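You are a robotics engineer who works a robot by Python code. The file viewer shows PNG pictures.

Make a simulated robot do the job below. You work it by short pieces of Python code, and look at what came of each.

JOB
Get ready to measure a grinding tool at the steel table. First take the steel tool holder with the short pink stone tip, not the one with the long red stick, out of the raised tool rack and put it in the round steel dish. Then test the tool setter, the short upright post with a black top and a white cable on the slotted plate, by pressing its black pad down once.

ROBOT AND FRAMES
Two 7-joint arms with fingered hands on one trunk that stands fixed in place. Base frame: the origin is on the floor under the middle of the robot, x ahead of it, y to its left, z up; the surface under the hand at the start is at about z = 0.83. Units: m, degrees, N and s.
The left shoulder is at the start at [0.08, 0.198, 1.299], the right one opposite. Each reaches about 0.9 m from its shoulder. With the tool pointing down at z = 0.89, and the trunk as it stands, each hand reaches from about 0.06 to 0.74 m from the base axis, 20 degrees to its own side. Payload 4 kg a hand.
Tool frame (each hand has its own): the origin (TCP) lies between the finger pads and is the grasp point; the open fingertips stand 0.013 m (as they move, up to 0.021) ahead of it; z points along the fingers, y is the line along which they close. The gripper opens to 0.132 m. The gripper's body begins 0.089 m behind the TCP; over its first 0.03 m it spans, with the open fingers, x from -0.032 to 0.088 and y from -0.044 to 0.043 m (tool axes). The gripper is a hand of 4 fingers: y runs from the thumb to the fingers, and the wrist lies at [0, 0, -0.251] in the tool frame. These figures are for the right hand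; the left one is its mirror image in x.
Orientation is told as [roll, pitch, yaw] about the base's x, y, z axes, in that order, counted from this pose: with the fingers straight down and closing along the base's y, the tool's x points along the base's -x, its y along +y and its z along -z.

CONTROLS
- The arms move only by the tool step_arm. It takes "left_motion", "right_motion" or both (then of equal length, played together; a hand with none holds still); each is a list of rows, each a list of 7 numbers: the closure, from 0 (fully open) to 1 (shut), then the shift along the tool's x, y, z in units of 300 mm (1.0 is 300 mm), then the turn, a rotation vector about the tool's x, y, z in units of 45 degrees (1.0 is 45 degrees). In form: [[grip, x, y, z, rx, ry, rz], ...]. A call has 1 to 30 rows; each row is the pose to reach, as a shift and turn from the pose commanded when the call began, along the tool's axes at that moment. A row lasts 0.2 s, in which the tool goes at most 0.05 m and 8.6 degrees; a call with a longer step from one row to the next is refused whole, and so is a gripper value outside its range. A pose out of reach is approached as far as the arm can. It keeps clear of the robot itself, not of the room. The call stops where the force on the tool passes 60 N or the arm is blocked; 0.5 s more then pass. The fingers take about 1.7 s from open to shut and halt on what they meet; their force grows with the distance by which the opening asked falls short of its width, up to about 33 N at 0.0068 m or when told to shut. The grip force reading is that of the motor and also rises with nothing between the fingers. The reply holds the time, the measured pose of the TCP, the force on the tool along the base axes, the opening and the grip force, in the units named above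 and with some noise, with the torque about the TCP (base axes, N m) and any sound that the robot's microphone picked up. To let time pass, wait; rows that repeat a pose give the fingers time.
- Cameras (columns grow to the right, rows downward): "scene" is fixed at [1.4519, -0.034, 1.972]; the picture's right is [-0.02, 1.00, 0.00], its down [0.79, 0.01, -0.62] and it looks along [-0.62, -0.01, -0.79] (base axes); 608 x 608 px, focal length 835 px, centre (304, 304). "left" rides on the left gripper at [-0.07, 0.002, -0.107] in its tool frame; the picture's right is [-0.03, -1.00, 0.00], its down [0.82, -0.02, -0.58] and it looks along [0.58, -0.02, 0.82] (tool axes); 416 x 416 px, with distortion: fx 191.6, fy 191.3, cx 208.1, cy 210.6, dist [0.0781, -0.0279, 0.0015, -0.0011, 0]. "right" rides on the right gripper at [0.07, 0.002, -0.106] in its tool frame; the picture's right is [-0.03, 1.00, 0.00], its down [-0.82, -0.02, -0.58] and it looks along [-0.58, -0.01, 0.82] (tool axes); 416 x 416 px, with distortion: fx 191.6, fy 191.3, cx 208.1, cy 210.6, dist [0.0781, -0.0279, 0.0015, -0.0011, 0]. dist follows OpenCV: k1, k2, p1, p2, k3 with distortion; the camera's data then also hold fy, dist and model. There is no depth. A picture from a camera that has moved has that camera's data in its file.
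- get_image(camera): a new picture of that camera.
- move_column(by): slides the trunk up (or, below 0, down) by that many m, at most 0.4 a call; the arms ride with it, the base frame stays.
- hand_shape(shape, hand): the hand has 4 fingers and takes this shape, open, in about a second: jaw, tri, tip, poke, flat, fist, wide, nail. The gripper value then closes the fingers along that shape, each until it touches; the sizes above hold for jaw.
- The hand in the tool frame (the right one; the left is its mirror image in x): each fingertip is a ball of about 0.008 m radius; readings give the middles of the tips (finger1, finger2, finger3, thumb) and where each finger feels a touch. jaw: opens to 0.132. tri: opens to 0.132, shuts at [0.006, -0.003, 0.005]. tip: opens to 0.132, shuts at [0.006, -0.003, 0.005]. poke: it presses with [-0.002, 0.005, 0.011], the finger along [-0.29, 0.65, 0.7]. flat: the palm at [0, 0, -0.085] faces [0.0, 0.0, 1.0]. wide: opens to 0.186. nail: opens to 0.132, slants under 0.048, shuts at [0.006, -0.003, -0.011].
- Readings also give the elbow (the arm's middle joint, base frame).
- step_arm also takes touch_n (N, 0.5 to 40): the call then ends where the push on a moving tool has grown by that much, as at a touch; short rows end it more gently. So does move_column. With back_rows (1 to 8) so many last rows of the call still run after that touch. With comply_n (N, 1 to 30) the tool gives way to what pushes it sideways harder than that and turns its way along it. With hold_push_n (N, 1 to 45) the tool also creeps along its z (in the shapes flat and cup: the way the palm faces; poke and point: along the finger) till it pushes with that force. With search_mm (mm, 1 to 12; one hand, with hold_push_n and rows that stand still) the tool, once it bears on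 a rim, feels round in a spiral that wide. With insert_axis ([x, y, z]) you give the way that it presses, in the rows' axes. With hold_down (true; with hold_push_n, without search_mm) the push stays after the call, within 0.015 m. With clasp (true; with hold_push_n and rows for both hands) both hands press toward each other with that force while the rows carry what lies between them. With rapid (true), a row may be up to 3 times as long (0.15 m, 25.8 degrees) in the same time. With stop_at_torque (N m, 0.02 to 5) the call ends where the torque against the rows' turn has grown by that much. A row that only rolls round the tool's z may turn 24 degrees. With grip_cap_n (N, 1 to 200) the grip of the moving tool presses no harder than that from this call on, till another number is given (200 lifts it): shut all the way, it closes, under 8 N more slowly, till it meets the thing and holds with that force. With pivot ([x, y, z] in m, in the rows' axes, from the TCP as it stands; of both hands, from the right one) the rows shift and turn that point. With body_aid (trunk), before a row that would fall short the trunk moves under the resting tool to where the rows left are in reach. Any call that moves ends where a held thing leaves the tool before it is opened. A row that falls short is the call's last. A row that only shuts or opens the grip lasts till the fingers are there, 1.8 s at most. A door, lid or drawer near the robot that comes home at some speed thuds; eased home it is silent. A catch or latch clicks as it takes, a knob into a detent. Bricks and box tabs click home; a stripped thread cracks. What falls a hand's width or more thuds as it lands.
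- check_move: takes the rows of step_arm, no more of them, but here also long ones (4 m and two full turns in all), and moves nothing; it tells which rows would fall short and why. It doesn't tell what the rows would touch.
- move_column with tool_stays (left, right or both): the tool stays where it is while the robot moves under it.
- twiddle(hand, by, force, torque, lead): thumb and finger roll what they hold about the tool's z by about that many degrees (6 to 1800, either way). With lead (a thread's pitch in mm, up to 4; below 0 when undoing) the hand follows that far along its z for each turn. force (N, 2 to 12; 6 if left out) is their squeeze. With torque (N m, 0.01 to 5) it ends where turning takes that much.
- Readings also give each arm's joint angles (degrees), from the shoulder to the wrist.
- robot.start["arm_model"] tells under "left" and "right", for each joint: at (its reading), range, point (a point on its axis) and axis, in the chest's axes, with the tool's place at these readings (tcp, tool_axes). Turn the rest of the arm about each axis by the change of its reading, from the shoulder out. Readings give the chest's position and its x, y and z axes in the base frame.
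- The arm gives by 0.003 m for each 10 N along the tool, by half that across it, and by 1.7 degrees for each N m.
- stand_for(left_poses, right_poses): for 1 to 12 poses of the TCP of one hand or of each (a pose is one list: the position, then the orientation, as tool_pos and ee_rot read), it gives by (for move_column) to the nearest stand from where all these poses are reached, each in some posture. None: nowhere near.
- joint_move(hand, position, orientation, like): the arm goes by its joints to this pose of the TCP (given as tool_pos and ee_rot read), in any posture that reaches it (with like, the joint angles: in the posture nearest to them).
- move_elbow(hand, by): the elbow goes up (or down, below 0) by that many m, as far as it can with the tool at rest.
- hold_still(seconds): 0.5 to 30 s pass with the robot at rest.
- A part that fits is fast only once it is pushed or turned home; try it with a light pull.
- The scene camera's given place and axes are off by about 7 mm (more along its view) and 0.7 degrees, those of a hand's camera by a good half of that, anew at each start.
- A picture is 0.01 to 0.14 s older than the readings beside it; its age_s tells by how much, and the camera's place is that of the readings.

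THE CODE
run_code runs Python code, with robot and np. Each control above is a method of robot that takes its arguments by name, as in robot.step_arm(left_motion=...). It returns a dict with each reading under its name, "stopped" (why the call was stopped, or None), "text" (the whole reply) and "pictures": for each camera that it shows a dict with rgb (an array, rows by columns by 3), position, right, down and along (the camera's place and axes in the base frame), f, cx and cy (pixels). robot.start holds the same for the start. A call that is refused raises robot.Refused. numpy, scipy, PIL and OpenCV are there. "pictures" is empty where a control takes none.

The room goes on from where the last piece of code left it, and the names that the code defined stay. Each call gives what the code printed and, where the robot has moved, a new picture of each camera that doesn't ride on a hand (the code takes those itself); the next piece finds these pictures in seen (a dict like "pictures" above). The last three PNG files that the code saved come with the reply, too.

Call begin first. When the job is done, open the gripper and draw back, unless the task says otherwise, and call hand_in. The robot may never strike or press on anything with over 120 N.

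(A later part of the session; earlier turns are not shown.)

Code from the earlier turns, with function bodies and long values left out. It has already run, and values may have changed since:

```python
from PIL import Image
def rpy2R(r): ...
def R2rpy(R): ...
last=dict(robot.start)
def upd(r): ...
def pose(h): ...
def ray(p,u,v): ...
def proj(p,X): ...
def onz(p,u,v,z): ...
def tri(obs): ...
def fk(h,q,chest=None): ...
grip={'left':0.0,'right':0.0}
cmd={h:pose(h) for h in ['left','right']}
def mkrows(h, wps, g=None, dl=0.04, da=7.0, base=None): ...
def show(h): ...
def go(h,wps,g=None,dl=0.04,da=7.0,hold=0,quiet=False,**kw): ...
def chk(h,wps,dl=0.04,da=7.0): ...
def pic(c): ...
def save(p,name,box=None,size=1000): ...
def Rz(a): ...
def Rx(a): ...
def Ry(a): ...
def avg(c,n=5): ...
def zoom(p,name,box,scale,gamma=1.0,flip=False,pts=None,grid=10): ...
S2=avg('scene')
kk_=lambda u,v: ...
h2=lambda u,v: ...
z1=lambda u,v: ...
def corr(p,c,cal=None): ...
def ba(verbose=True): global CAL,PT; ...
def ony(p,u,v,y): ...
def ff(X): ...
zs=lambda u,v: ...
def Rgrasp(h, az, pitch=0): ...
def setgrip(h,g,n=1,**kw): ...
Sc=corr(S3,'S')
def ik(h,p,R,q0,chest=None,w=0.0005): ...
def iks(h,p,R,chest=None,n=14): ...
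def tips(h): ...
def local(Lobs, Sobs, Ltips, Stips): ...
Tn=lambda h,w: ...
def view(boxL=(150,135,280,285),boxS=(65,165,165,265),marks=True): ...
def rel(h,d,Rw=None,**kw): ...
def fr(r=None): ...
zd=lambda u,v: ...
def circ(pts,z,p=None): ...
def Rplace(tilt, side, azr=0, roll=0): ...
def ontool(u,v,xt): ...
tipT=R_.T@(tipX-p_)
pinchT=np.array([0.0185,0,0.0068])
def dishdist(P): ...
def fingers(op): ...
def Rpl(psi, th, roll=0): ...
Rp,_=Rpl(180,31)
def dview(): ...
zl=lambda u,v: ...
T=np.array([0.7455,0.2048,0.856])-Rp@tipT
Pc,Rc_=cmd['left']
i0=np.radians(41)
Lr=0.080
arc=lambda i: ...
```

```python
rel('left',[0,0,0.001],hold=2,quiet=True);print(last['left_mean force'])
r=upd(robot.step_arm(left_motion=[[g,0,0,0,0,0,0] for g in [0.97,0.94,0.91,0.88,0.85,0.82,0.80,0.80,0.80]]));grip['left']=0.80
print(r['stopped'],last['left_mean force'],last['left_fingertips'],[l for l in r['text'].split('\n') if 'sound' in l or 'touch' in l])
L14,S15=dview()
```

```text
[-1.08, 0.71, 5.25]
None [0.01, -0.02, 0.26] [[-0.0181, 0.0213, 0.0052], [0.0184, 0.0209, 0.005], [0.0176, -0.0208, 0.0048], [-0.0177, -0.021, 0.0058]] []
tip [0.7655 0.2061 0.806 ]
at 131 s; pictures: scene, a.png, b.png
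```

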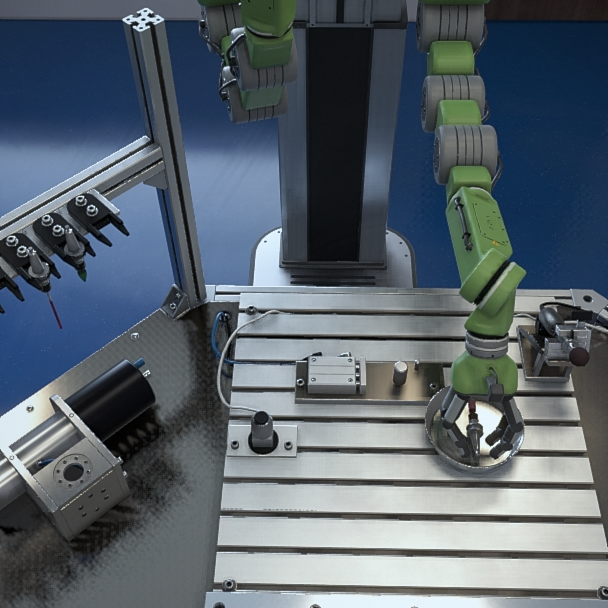

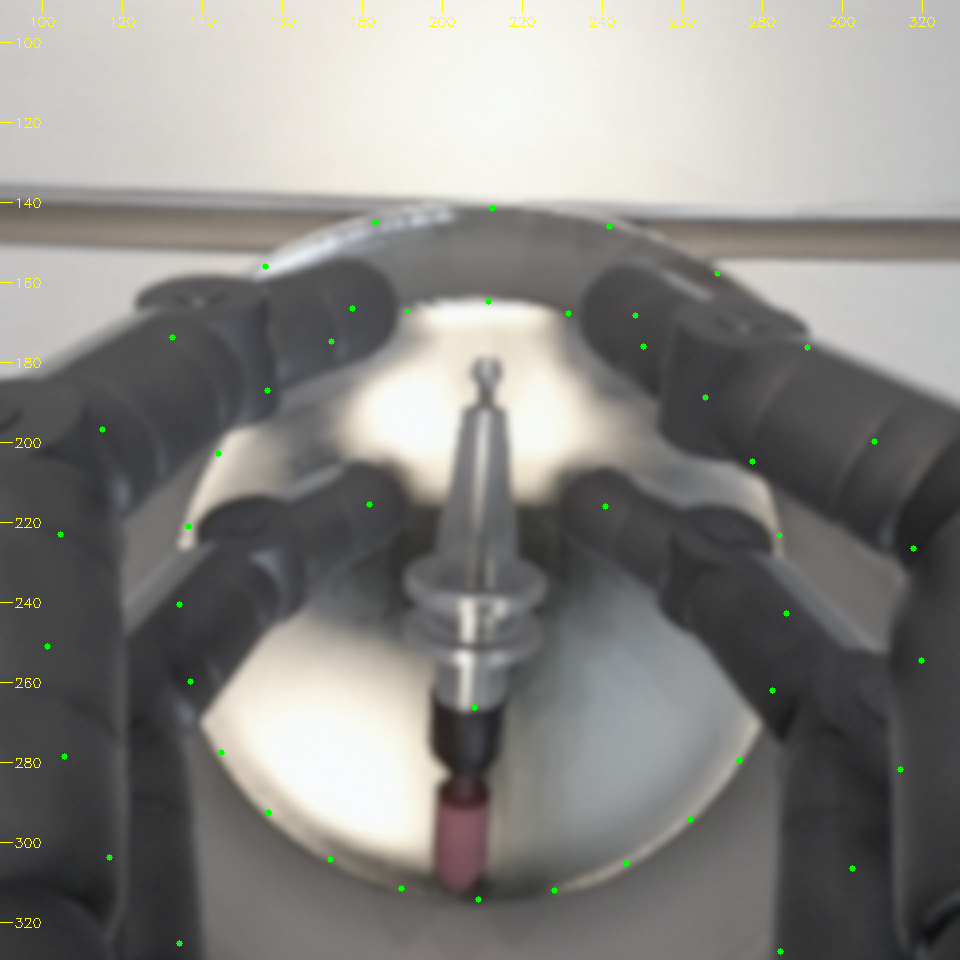

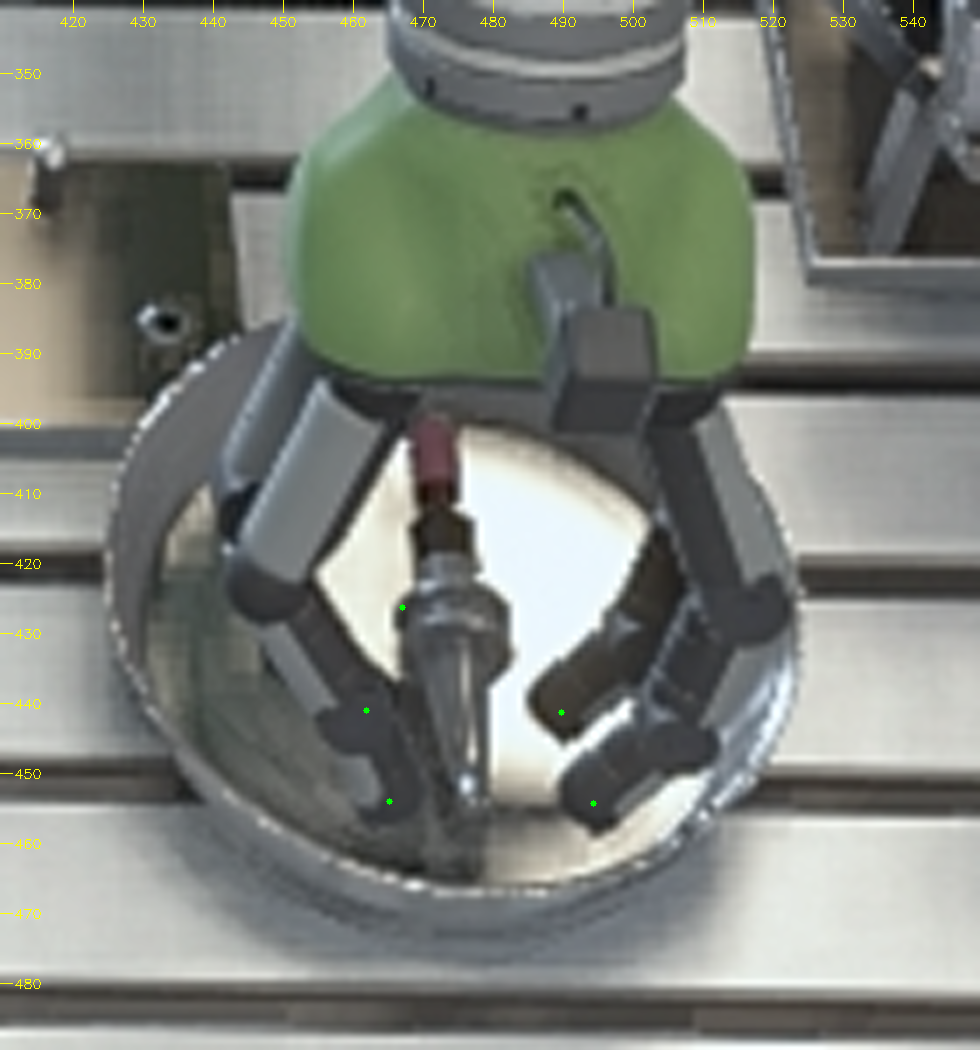

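```python
cmd['left']=pose('left');p_,R_=cmd['left']
go('left',[(p_+[-0.005,0,0.04],R_)],dl=0.008,touch_n=4,quiet=True)
go('left',[(np.array([0.80,0.12,1.04]),Rgrasp('left',-10,50))],dl=0.025,hold=1)
r=upd(robot.hand_shape(shape='poke',hand='left'));grip['left']=0.0
print(last['left_fingertips'],last['left_gripper_width'])
L15=avg('left',3);save(L15,'a.png',size=832)
S16=avg('scene',3);zoom(S16,'b.png',(340,260,560,490),5,0.8,pts=proj(corr(S16,'S'),tips('left')))
```

```text
!! stopped None err 0.0043852023898561165 0.608276177911479
time_s: 132.6
left_tool_pos: [0.8338, 0.205, 0.913]
left_ee_rot: [0.5, -31.0, -0.6]
left_wrist_force: [-0.8, -0.7, -0.2]
left_torque: [-0.01, 0.0, -0.01]
left_gripper_width: 0.0264
left_grip_force: 0.2
left_shape: tip
left_fingertips: [[-0.0181, 0.0213, 0.0052], [0.0184, 0.0209, 0.005], [0.0184, -0.0214, 0.0056], [-0.0177, -0.021, 0.0058]]
left_joint angles: [0.6, 64.6, 27.7, 15.6, 27.2, -91.4, 116.1]
left_elbow: [0.3981, 0.1992, 1.076]
right_tool_pos: [0.6548, -0.1031, 1.5599]
right_ee_rot: [178.8, -74.7, -178.6]
right_wrist_force: [1.1, 0.0, -0.3]
right_torque: [-0.01, -0.01, 0.03]
right_gripper_width: 0.1319
right_grip_force: 0.1
right_shape: jaw
right_fingertips: [[0.0183, 0.0738, 0.0049], [-0.0184, 0.0743, 0.0049], [-0.0185, -0.0738, 0.0045], [0.0183, -0.0735, 0.0051]]
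right_joint angles: [-15.9, 75.1, 57.1, 39.8, 140.8, 79.0, 70.4]
right_elbow: [0.3308, -0.1276, 1.1987]
left joints allow a turn about the tool's z of: [290.0, -60.0]
trunk travel left (down, up): [-0.511, 0.329]
chest position: [0.0043, -0.0004, 1.1003]
chest axes: [[1.0, 0.0, -0.0037], [0.0, 1.0, -0.0004], [0.0037, 0.0004, 1.0]]
left pos [0.799, 0.1213, 1.0416] rot [-0.1, -40.2, -10.0] F [-0.9, 0.1, 1.1] T [0.0, 0.0, 0.05] w 0.0262 gf 0.1 q [-4.9, 54.4, 51.7, 19.8, 35.6, -103.5, 118.2] elb [0.3686, 0.1714, 1.0865]
[[-0.0179, 0.01, -0.0284], [0.018, 0.0106, -0.0312], [0.0186, -0.0093, -0.0285], [-0.0005, 0.0015, 0.0071]] 0.0
at 136 s; pictures: scene, a.png, b.png
```

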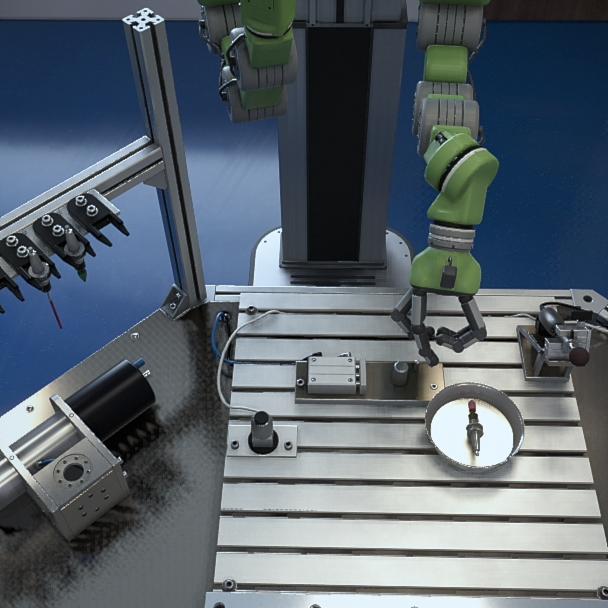

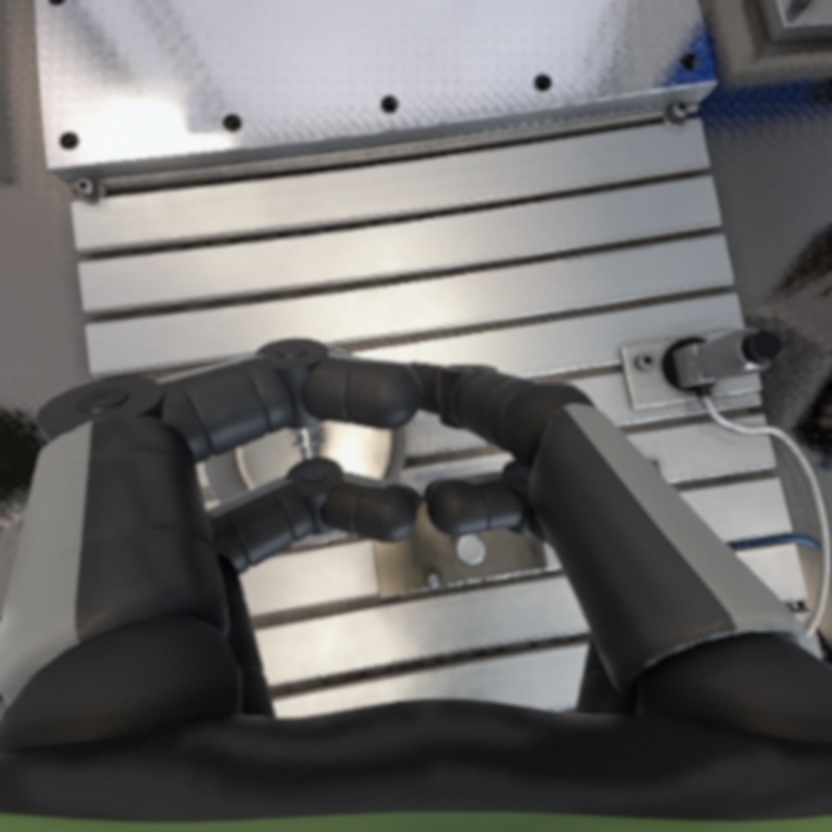

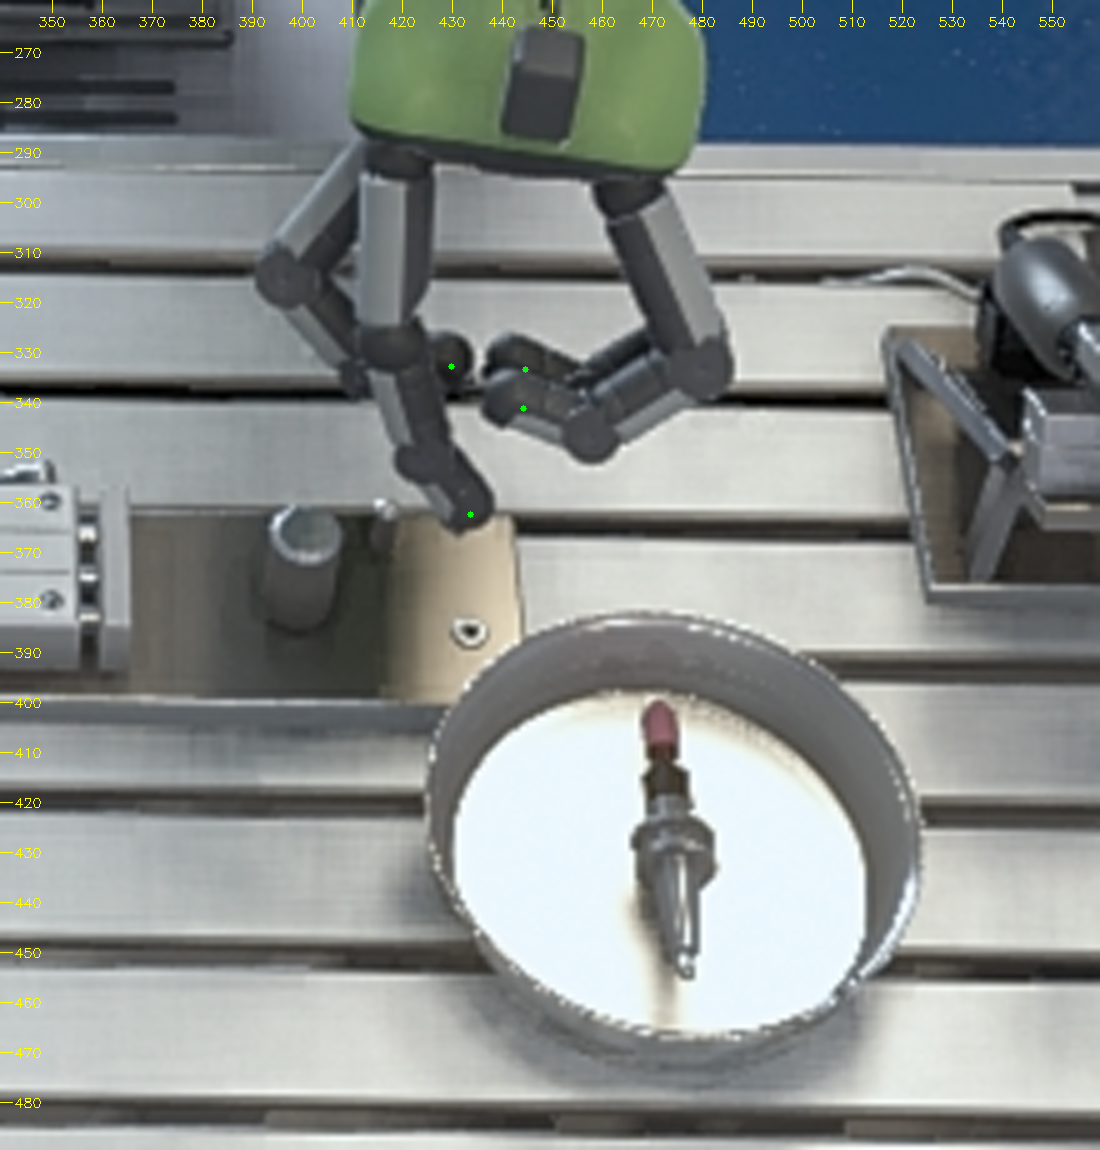

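```python
zoom(L15,'a.png',(305,150,405,220),10,0.7)
def Rpoke(az,pit,roll):
    return Rgrasp('left',az,pit)@Rz(-roll)
PK=np.array(last['left_fingertips'][3]);fdir=np.array([0.29,0.65,0.7])
SP=np.array([0.815,-0.117,0.905])
print(tri([(corr(L15,'L'),*h2(765,348)),(Sc,261,417)]))
for pit in [35,40,45]:
  for az in [-20,-28]:
    R=Rpoke(az,pit,20);T=SP+[0,0,0.008]-R@PK;wr=T-R[:,2]*0.251
    print(pit,az,'finger',R@fdir,'reach',np.linalg.norm(wr-[0.079,0.197,1.10]).round(3),wr, robot.stand_for(left_poses=[list(map(float,np.r_[T,R2rpy(R)]))])['text'])
```

```text
(array([ 0.8131, -0.1163,  0.9017]), array([0.0013, 0.0013]))
35 -20 finger [ 0.4471  0.3817 -0.8068] reach 0.591 [ 0.6158 -0.0462  1.0611] by: 0.0
35 -28 finger [ 0.4959  0.3158 -0.8068] reach 0.591 [ 0.6276 -0.0192  1.0611] by: 0.0
40 -20 finger [ 0.38    0.4061 -0.829 ] reach 0.603 [ 0.6287 -0.0509  1.0789] by: 0.0
40 -28 finger [ 0.4328  0.3493 -0.829 ] reach 0.604 [ 0.6397 -0.0256  1.0789] by: 0.0
45 -20 finger [ 0.3113  0.4311 -0.8449] reach 0.618 [ 0.643  -0.0561  1.0955] by: None
45 -28 finger [ 0.3683  0.3836 -0.8449] reach 0.618 [ 0.6531 -0.0327  1.0955] by: None
at 136 s; pictures: scene, a.png
```

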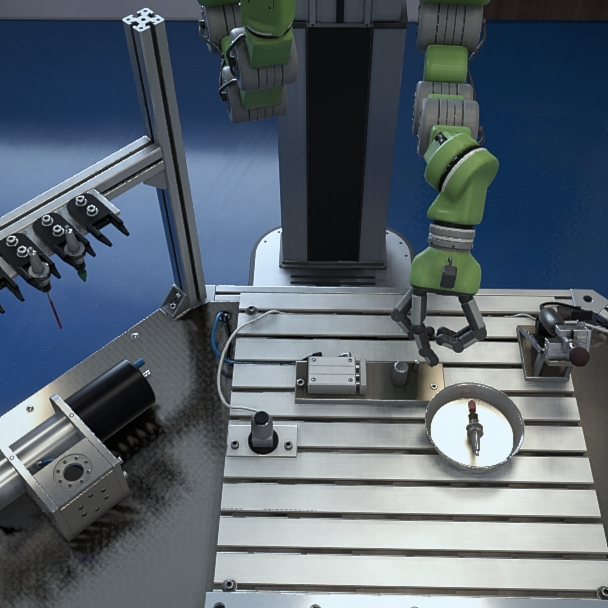

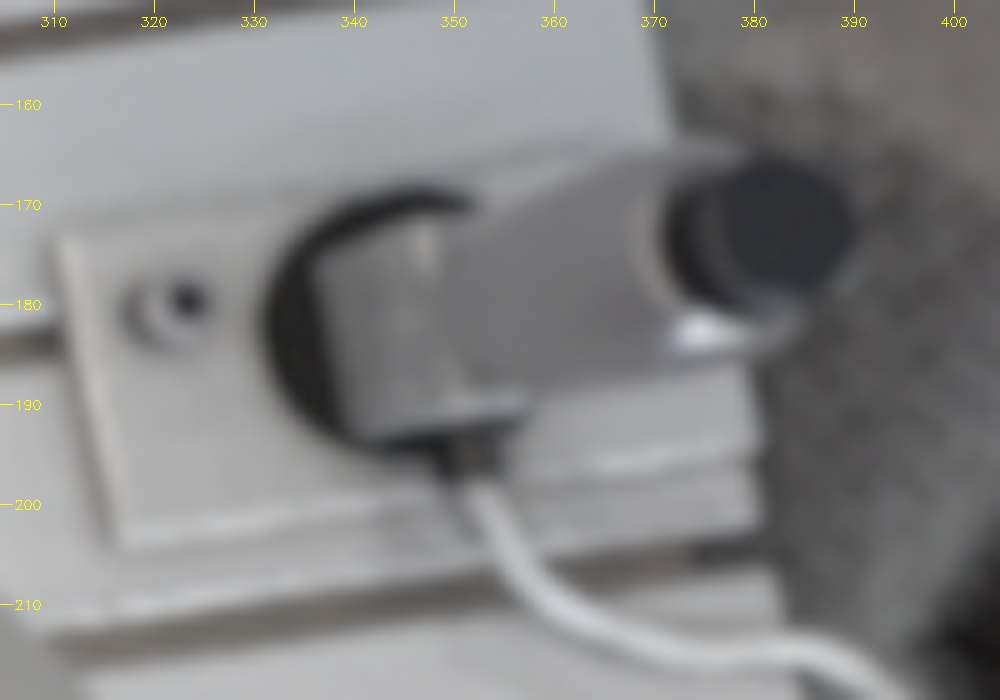

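```python
Rk=Rpoke(-24,39,25)
SP=np.array([0.814,-0.1163,0.902])
cmd['left']=pose('left')
W=[(SP+[0,0.05,0.11]-Rk@PK,Rk),(SP+[0,0,0.05]-Rk@PK,Rk)]
r=chk('left',W,dl=0.02)
if 'every row' in r['text']:
    go('left',W,dl=0.02,hold=3)
def sview(marks=True):
    L=avg('left',3);S=avg('scene',3)
    pts=np.vstack([tips('left'),SP])
    zoom(L,'a.png',(140,120,300,300),6,0.6,pts=proj(corr(L,'L'),pts) if marks else None)
    zoom(S,'b.png',(215,350,325,460),9,0.7,pts=proj(corr(S,'S'),pts) if marks else None)
    print('tip',tips('left')[3],proj(corr(S,'S'),tips('left')[3]));return L,S
L16,S17=sview()
```

```text
14 every row is in reach
left fingertips at the last pose, as now bent (base frame): [[0.803, -0.097, 0.985], [0.776, -0.101, 0.962], [0.776, -0.12, 0.966], [0.815, -0.118, 0.954]]
left pos [0.8112, -0.1182, 0.9572] rot [-27.4, -44.6, 12.6] F [-0.9, 0.6, -1.0] T [-0.02, 0.0, 0.02] w 0.0 gf 0.0 q [-23.2, 53.5, 36.8, 22.3, 20.7, -72.5, 134.5] elb [0.3604, 0.0778, 1.0357]
tip [ 0.8156 -0.1203  0.9526] [256.9987 400.8082]
at 140 s; pictures: scene, a.png, b.png
```

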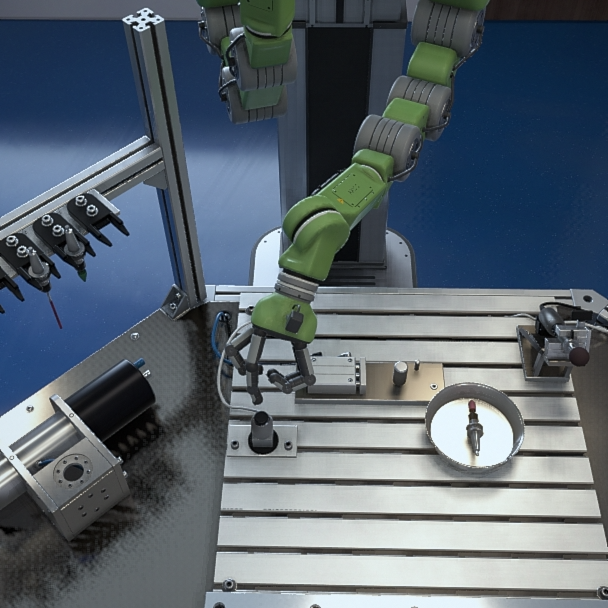

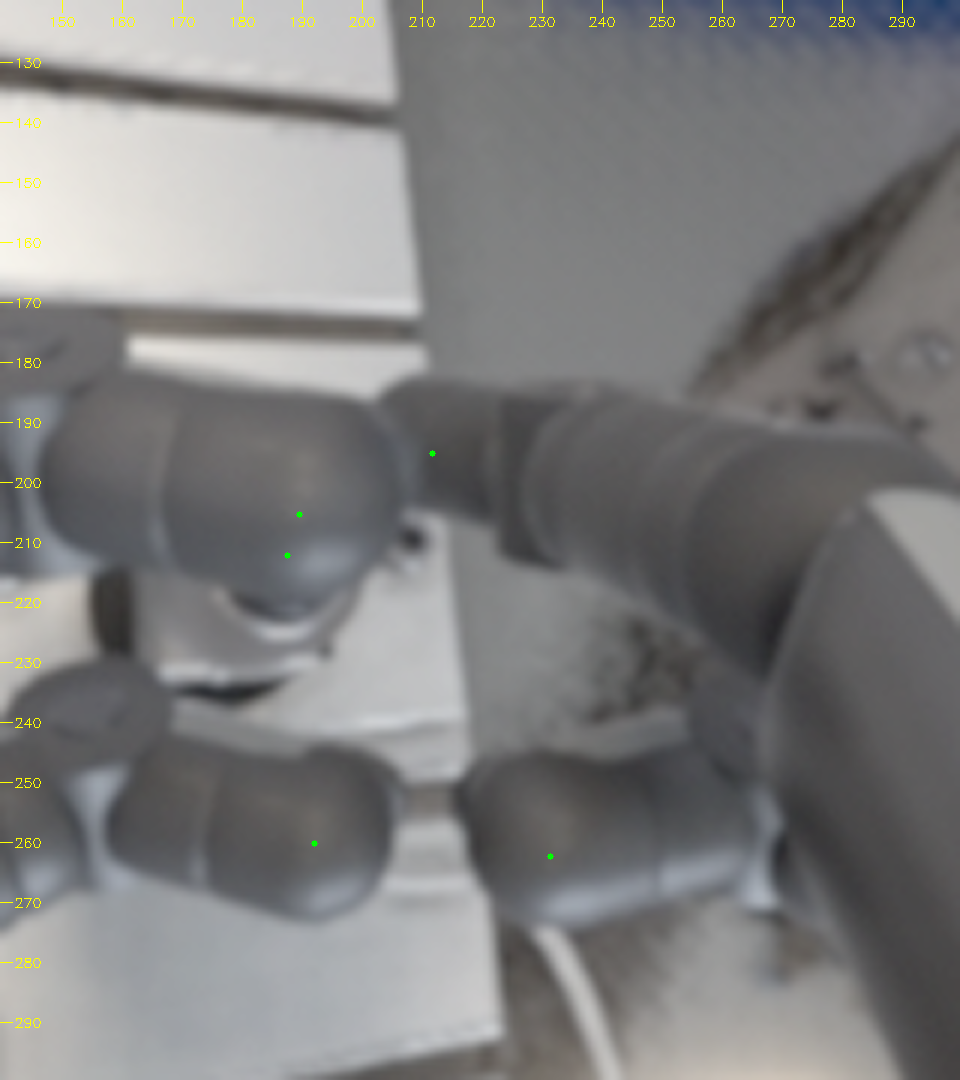

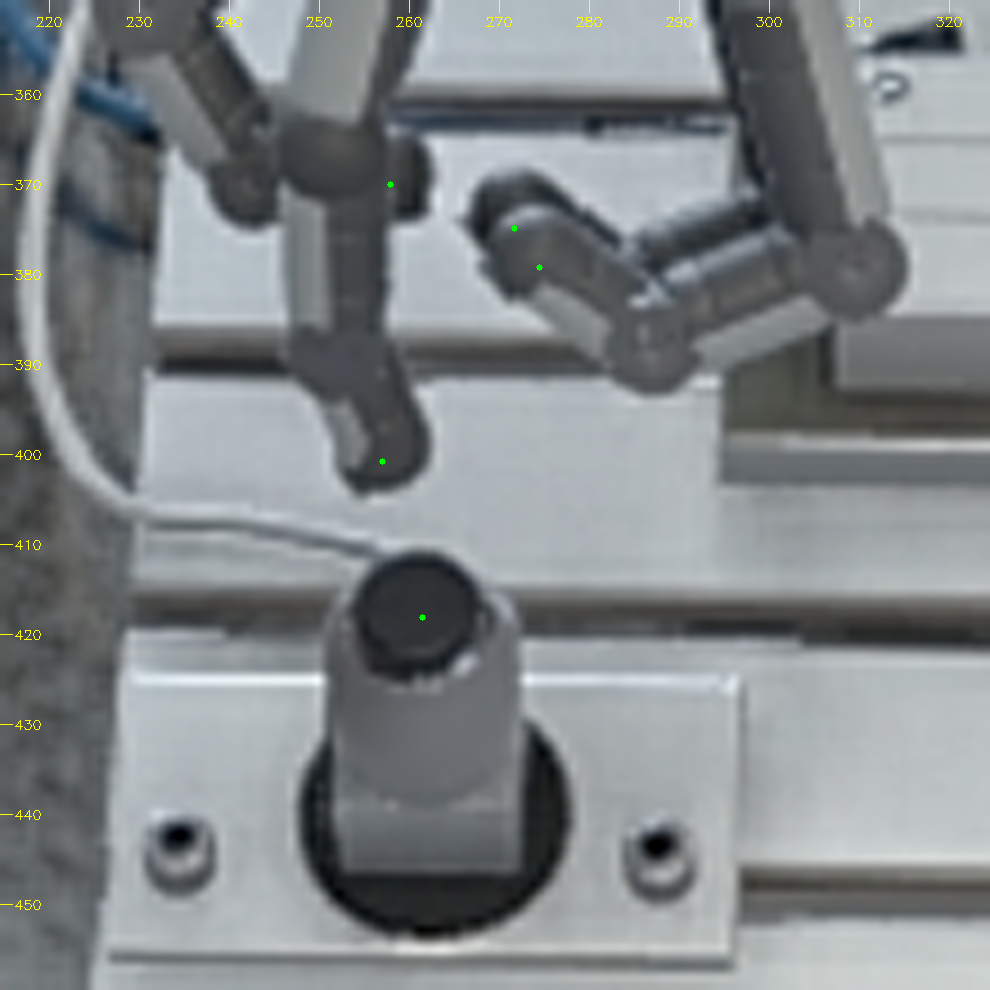

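```python
SP=np.array([0.8145,-0.1165,0.902])
for it in range(2):
    cmd['left']=pose('left')
    d=SP+[0,0,0.02]-tips('left')[3]
    rel('left',d,dl=0.006,hold=3,touch_n=2)
L17,S18=sview()
```

```text
left pos [0.8099, -0.1126, 0.9271] rot [-27.4, -44.6, 12.6] F [0.5, -0.1, 0.5] T [-0.02, -0.01, 0.02] w 0.0 gf 0.0 q [-22.9, 49.3, 37.3, 24.0, 20.2, -70.0, 133.2] elb [0.3546, 0.0816, 1.0169]
left pos [0.8087, -0.1143, 0.926] rot [-27.4, -44.6, 12.6] F [-0.2, -0.4, 0.8] T [-0.03, 0.0, -0.01] w 0.0 gf 0.0 q [-23.1, 49.2, 37.3, 24.0, 20.0, -69.9, 133.4] elb [0.3537, 0.0815, 1.016]
tip [ 0.8131 -0.1164  0.9214] [260.7977 410.7667]
at 143 s; pictures: scene, a.png, b.png
```

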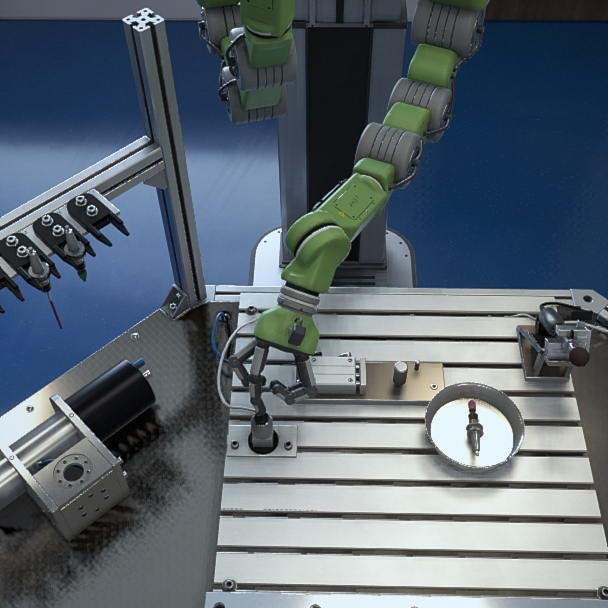

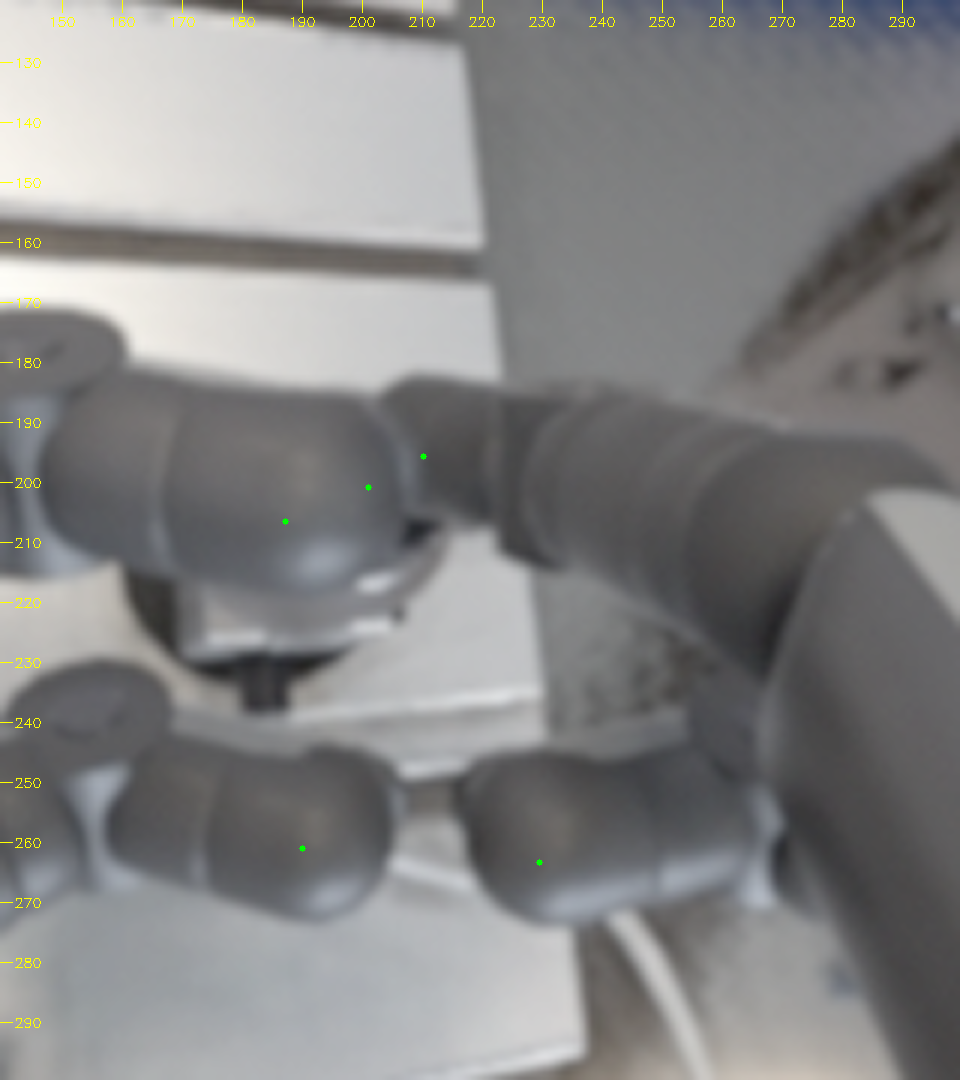

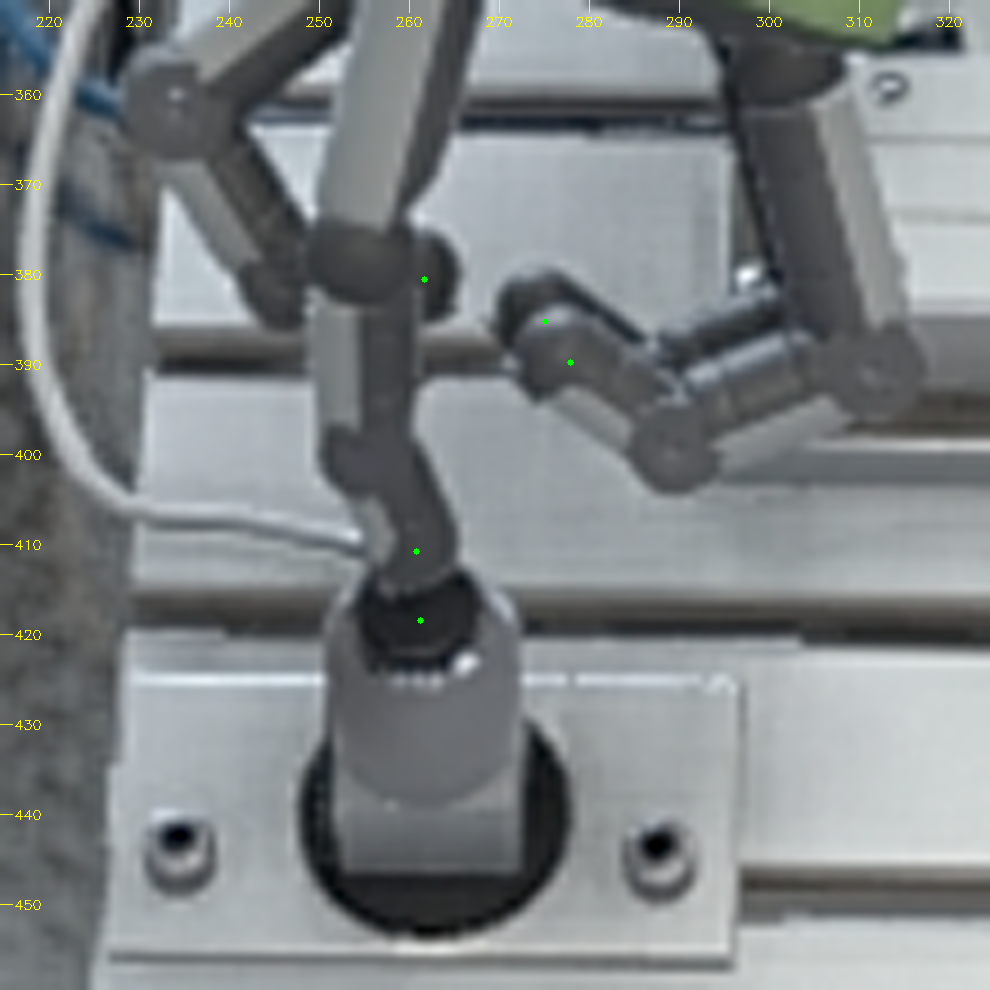

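```python
def step_down(dz,dxy=(0,0)):
    p_,R_=pose('left');d=R_.T@np.array([dxy[0],dxy[1],-dz])/0.3
    row=[0.0]+list(map(float,d))+[0,0,0]
    r=upd(robot.step_arm(left_motion=[row]*4));return r
log=[];tot=0
r=step_down(0.004,(0.001,0));tot+=0.004
for j in range(20):
    F=np.array(last['left_mean force'])
    extra=[l for l in r['text'].split('\n') if not l.startswith(('left','right','chest','trunk','time'))]
    print(round(tot*1000,1),tips('left')[3],F,last['left_fingertips'][3],r.get('left_touch'),r['stopped'],extra)
    log.append((tot,F[2]))
    if F[2]>7 or r['stopped'] or tips('left')[3][2]<0.897: break
    r=step_down(0.0012);tot+=0.0012
L18,S19=sview(False)
```

```text
4.0 [ 0.8143 -0.1168  0.9184] [ 0.43  0.2  -0.43] [0.0005, 0.0001, 0.0067] None None []
5.2 [ 0.8139 -0.1169  0.9176] [-0.05  0.11  0.08] [0.0005, 0.0001, 0.0067] None None []
6.4 [ 0.8155 -0.1189  0.9154] [0.37 0.01 0.01] [0.0005, 0.0001, 0.0067] None None []
7.6 [ 0.8142 -0.1174  0.9148] [-0.22 -0.05  0.22] [0.0005, 0.0001, 0.0067] None None []
8.8 [ 0.8153 -0.1172  0.9139] [-0.86  0.44  1.75] [0.0005, 0.0001, 0.0067] [None, None, None, [0.0064, 0.0, 0.0136]] None []
10.0 [ 0.8139 -0.117   0.915 ] [0.51 0.17 1.57] [0.0, 0.0, 0.0048] [None, None, None, [0.0081, -0.0001, 0.012]] None []
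11.2 [ 0.8136 -0.117   0.9135] [ 0.19 -0.39  2.12] [0.0, 0.0, 0.0048] [None, None, None, [0.0085, 0.001, 0.0109]] None []
12.4 [ 0.8128 -0.1173  0.9125] [-0.83 -0.08  2.54] [0.0, 0.0, 0.0048] [None, None, None, [0.0064, 0.0, 0.0124]] None ['heard: click']
13.6 [ 0.8152 -0.1169  0.9113] [-0.33  0.18  2.45] [0.0, 0.0, 0.0048] [None, None, None, [0.008, 0.0008, 0.0125]] None []
14.8 [ 0.8137 -0.1144  0.9109] [-0.63 -0.08  2.97] [0.0, 0.0, 0.0048] [None, None, None, [0.0074, -0.0001, 0.0111]] None []
16.0 [ 0.8139 -0.1148  0.9107] [-1.11  0.23  4.4 ] [0.0, 0.0, 0.0048] [None, None, None, [0.0067, 0.0001, 0.0124]] None []
17.2 [ 0.8149 -0.1164  0.9107] [-1.05  0.45  6.5 ] [0.0, 0.0, 0.0048] [None, None, None, [0.0067, 0.0003, 0.0117]] None []
18.4 [ 0.8146 -0.1175  0.9127] [-0.96 -1.21  6.58] [-0.0015, 0.0018, 0.0042] [None, None, None, [0.0074, 0.0011, 0.0108]] None []
19.6 [ 0.8157 -0.1179  0.9125] [-1.5   0.27  8.7 ] [-0.0006, -0.0001, 0.0045] [None, None, None, [0.008, 0.0001, 0.0118]] None []
tip [ 0.8157 -0.1179  0.9125] [259.9229 415.4568]
at 157 s; pictures: scene, a.png, b.png
```

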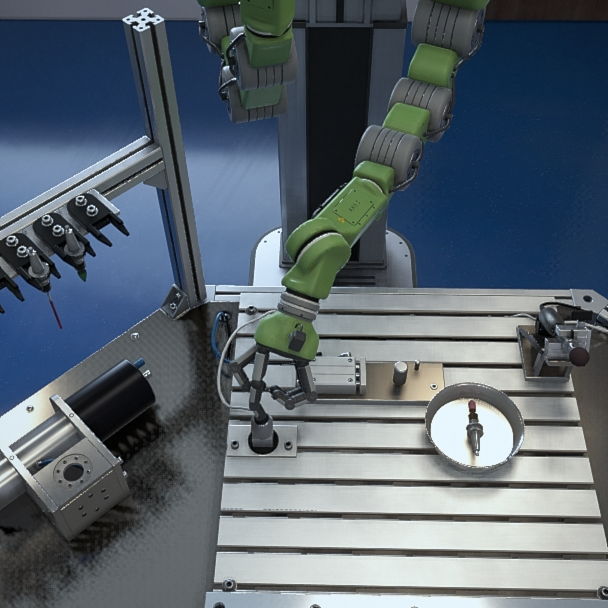

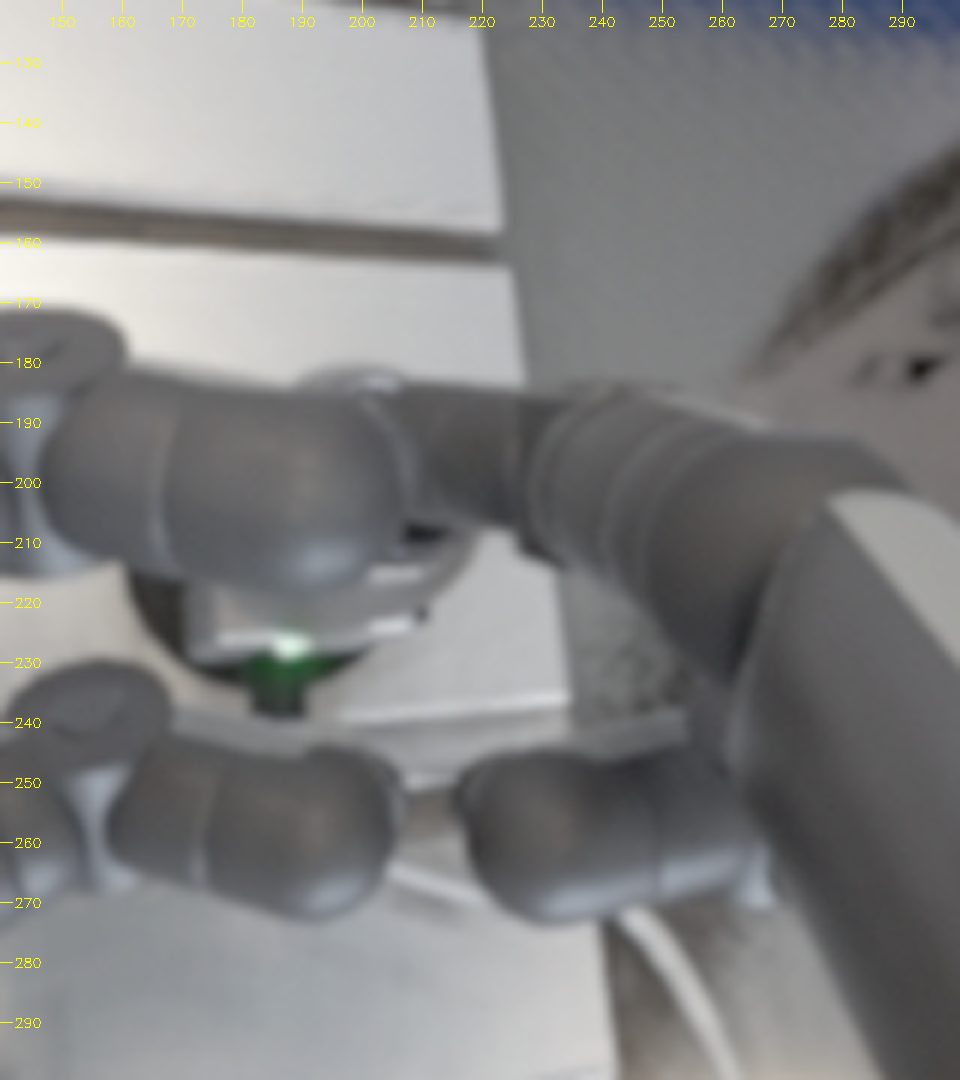

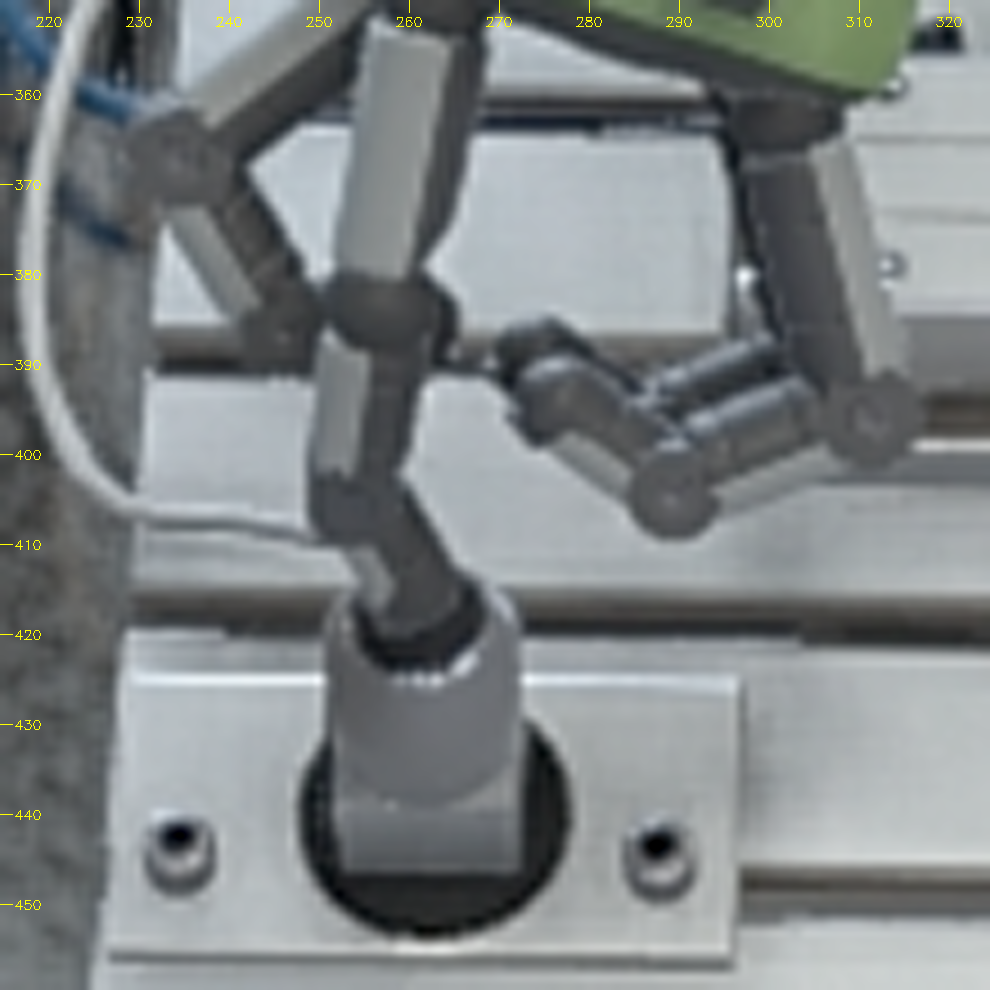

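```python
cmd['left']=pose('left')
def heard(r): return [l for l in r['text'].split('\n') if not l.startswith(('left','right','chest','trunk','time'))]
r=rel('left',[0,0,0.04],dl=0.006,hold=3,quiet=True);print(heard(r),last['left_mean force'],tips('left')[3])
L19=avg('left',3);zoom(L19,'a.png',(140,150,260,270),6,0.6)
W=[([0.79,-0.08,1.04],Rk),([0.74,0.10,1.10],Rgrasp('left',-10,45))]
r=chk('left',W,dl=0.025)
if 'every row' in r['text']:
    r=go('left',W,dl=0.025,hold=1,quiet=True);print(heard(r))
    r=upd(robot.move_column(by=0.12));print(r['stopped'],heard(r))
    r=upd(robot.hand_shape(shape='jaw',hand='left'));print(heard(r))
    r=upd(robot.hold_still(seconds=3));print(heard(r))
show('left');show('right')
SF=avg('scene',4)
Image.fromarray(np.hstack([S2['rgb'],SF['rgb']])).save('b.png')
d=np.abs(SF['rgb'].astype(int)-S2['rgb']).max(2);Image.fromarray(np.clip(d*3,0,255).astype(np.uint8)).save('c.png')
```

```text
!! stopped None err 0.007700649323271339 0.5210337552754668
time_s: 159.4
left_tool_pos: [0.8114, -0.1149, 0.9473]
left_ee_rot: [-27.5, -44.7, 12.6]
left_wrist_force: [0.5, 0.2, 0.9]
left_mean force: [0.3, 0.01, 0.01]
left_torque: [0.0, -0.04, 0.02]
left_gripper_width: 0.0
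left_grip_force: 0.0
left_shape: poke
left_fingertips: [[-0.0182, 0.0108, -0.0335], [0.0181, 0.0107, -0.0327], [0.0188, -0.0106, -0.0332], [-0.0003, -0.0005, 0.0054]]
left_joint angles: [-23.0, 51.9, 37.4, 22.4, 20.5, -71.4, 133.9]
left_elbow: [0.3563, 0.0808, 1.0269]
right_tool_pos: [0.6563, -0.1055, 1.5593]
right_ee_rot: [178.4, -74.8, -178.5]
right_wrist_force: [-0.8, -0.1, -0.2]
right_mean force: [-0.27, 0.03, 0.08]
right_torque: [0.02, 0.06, 0.0]
right_gripper_width: 0.1319
right_grip_force: 0.0
right_shape: jaw
right_fingertips: [[0.0183, 0.0738, 0.0049], [-0.0184, 0.0743, 0.0049], [-0.0185, -0.0738, 0.0045], [0.0183, -0.0735, 0.0051]]
right_joint angles: [-15.9, 75.9, 56.7, 39.3, 140.8, 78.9, 70.4]
right_elbow: [0.3339, -0.1257, 1.1977]
left joints allow a turn about the tool's z of: [310.0, -40.0]
trunk travel left (down, up): [-0.511, 0.329]
chest position: [0.003, -0.0001, 1.098]
chest axes: [[1.0, 0.0, -0.0035], [0.0, 1.0, 0.0004], [0.0035, -0.0004, 1.0]]
[] [0.3, 0.01, 0.01] [ 0.8154 -0.117   0.9443]
13 every row is in reach
left fingertips at the last pose, as now bent (base frame): [[0.731, 0.112, 1.135], [0.706, 0.116, 1.11], [0.703, 0.094, 1.11], [0.744, 0.098, 1.095]]
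[]
None []
[]
[]
left pos [0.741, 0.0977, 1.2199] rot [-0.4, -44.8, -9.6] F [0.0, -0.4, 0.0] T [-0.01, -0.01, 0.01] w 0.1301 gf 0.0 q [-8.1, 45.9, 68.8, 24.0, 39.5, -114.8, 127.1] elb [0.3373, 0.1625, 1.1934]
right pos [0.6551, -0.104, 1.6785] rot [178.5, -74.7, -178.6] F [-0.6, 0.0, 0.6] T [0.02, 0.0, -0.02] w 0.1319 gf 0.0 q [-16.0, 78.9, 54.6, 38.4, 140.8, 78.8, 70.5] elb [0.3304, -0.1258, 1.318]
at 169 s; pictures: scene, a.png, b.png, c.png
```

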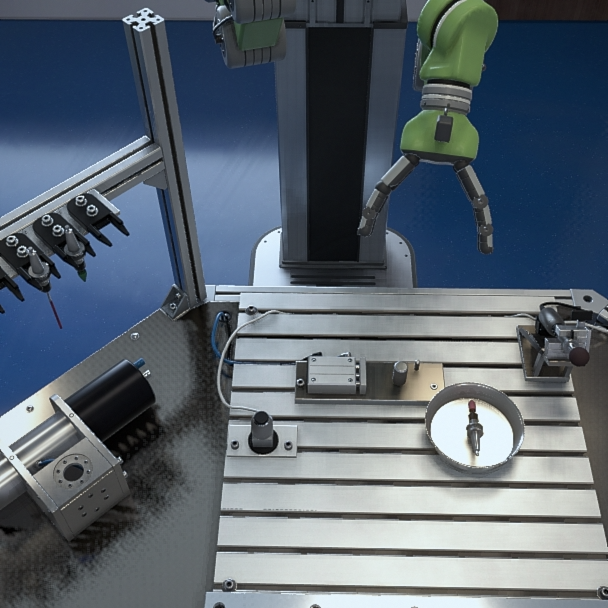

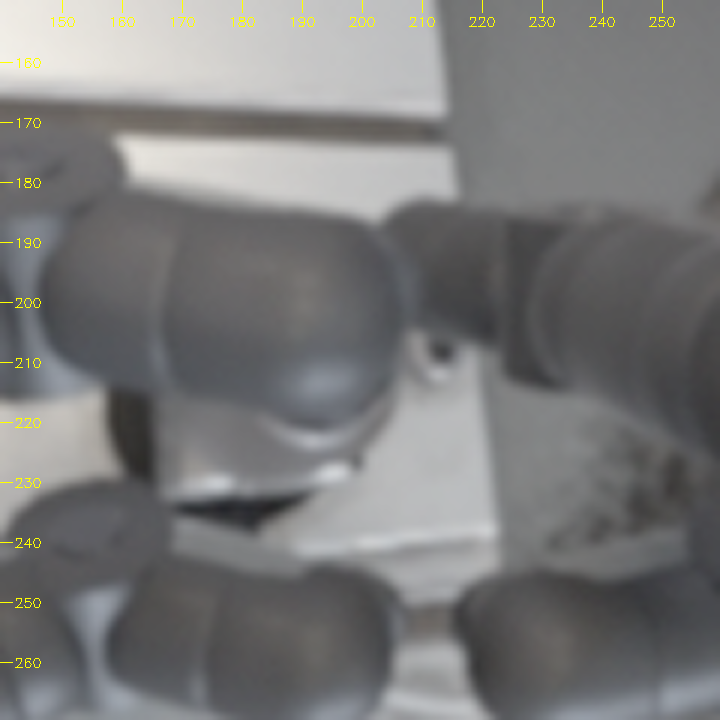

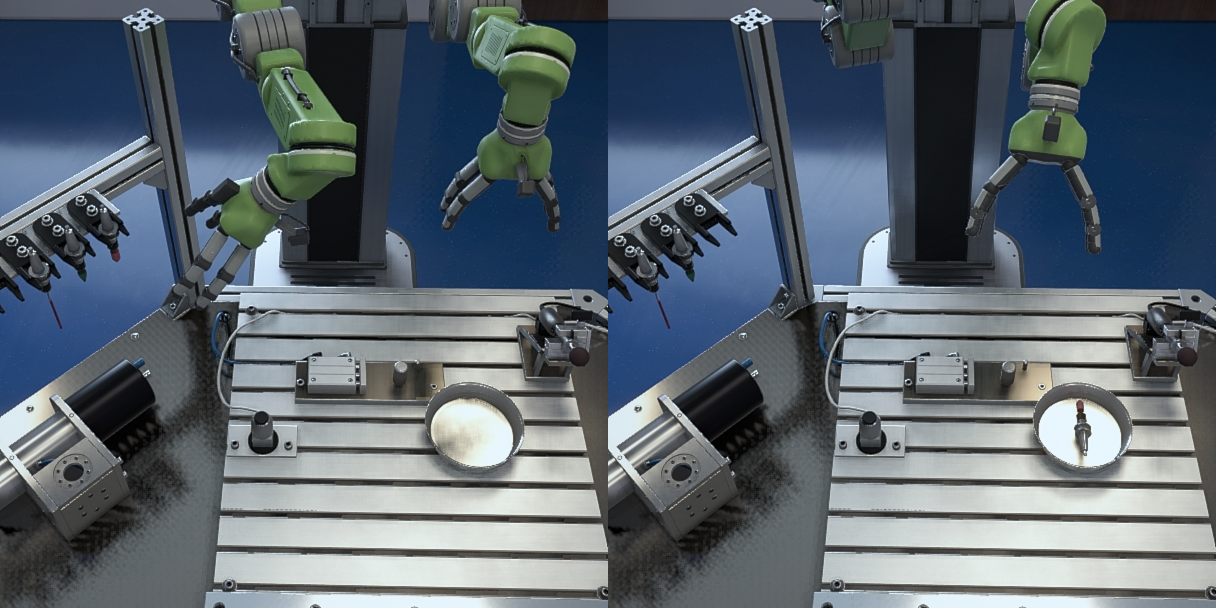

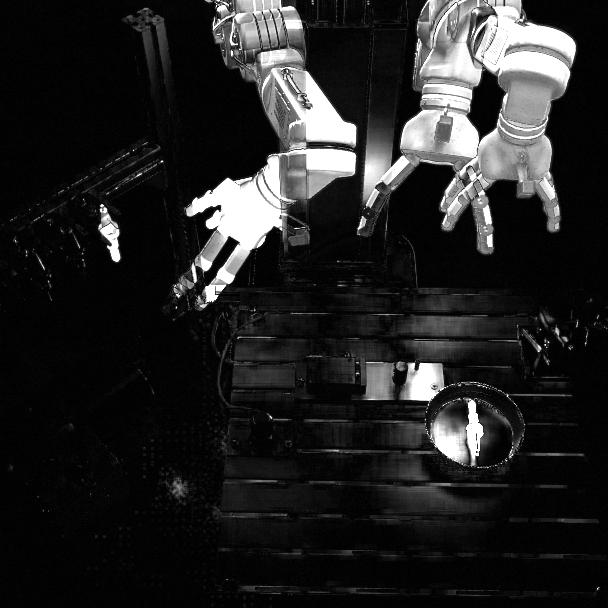

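Request:
hand_in()

```text
Handed in.
```

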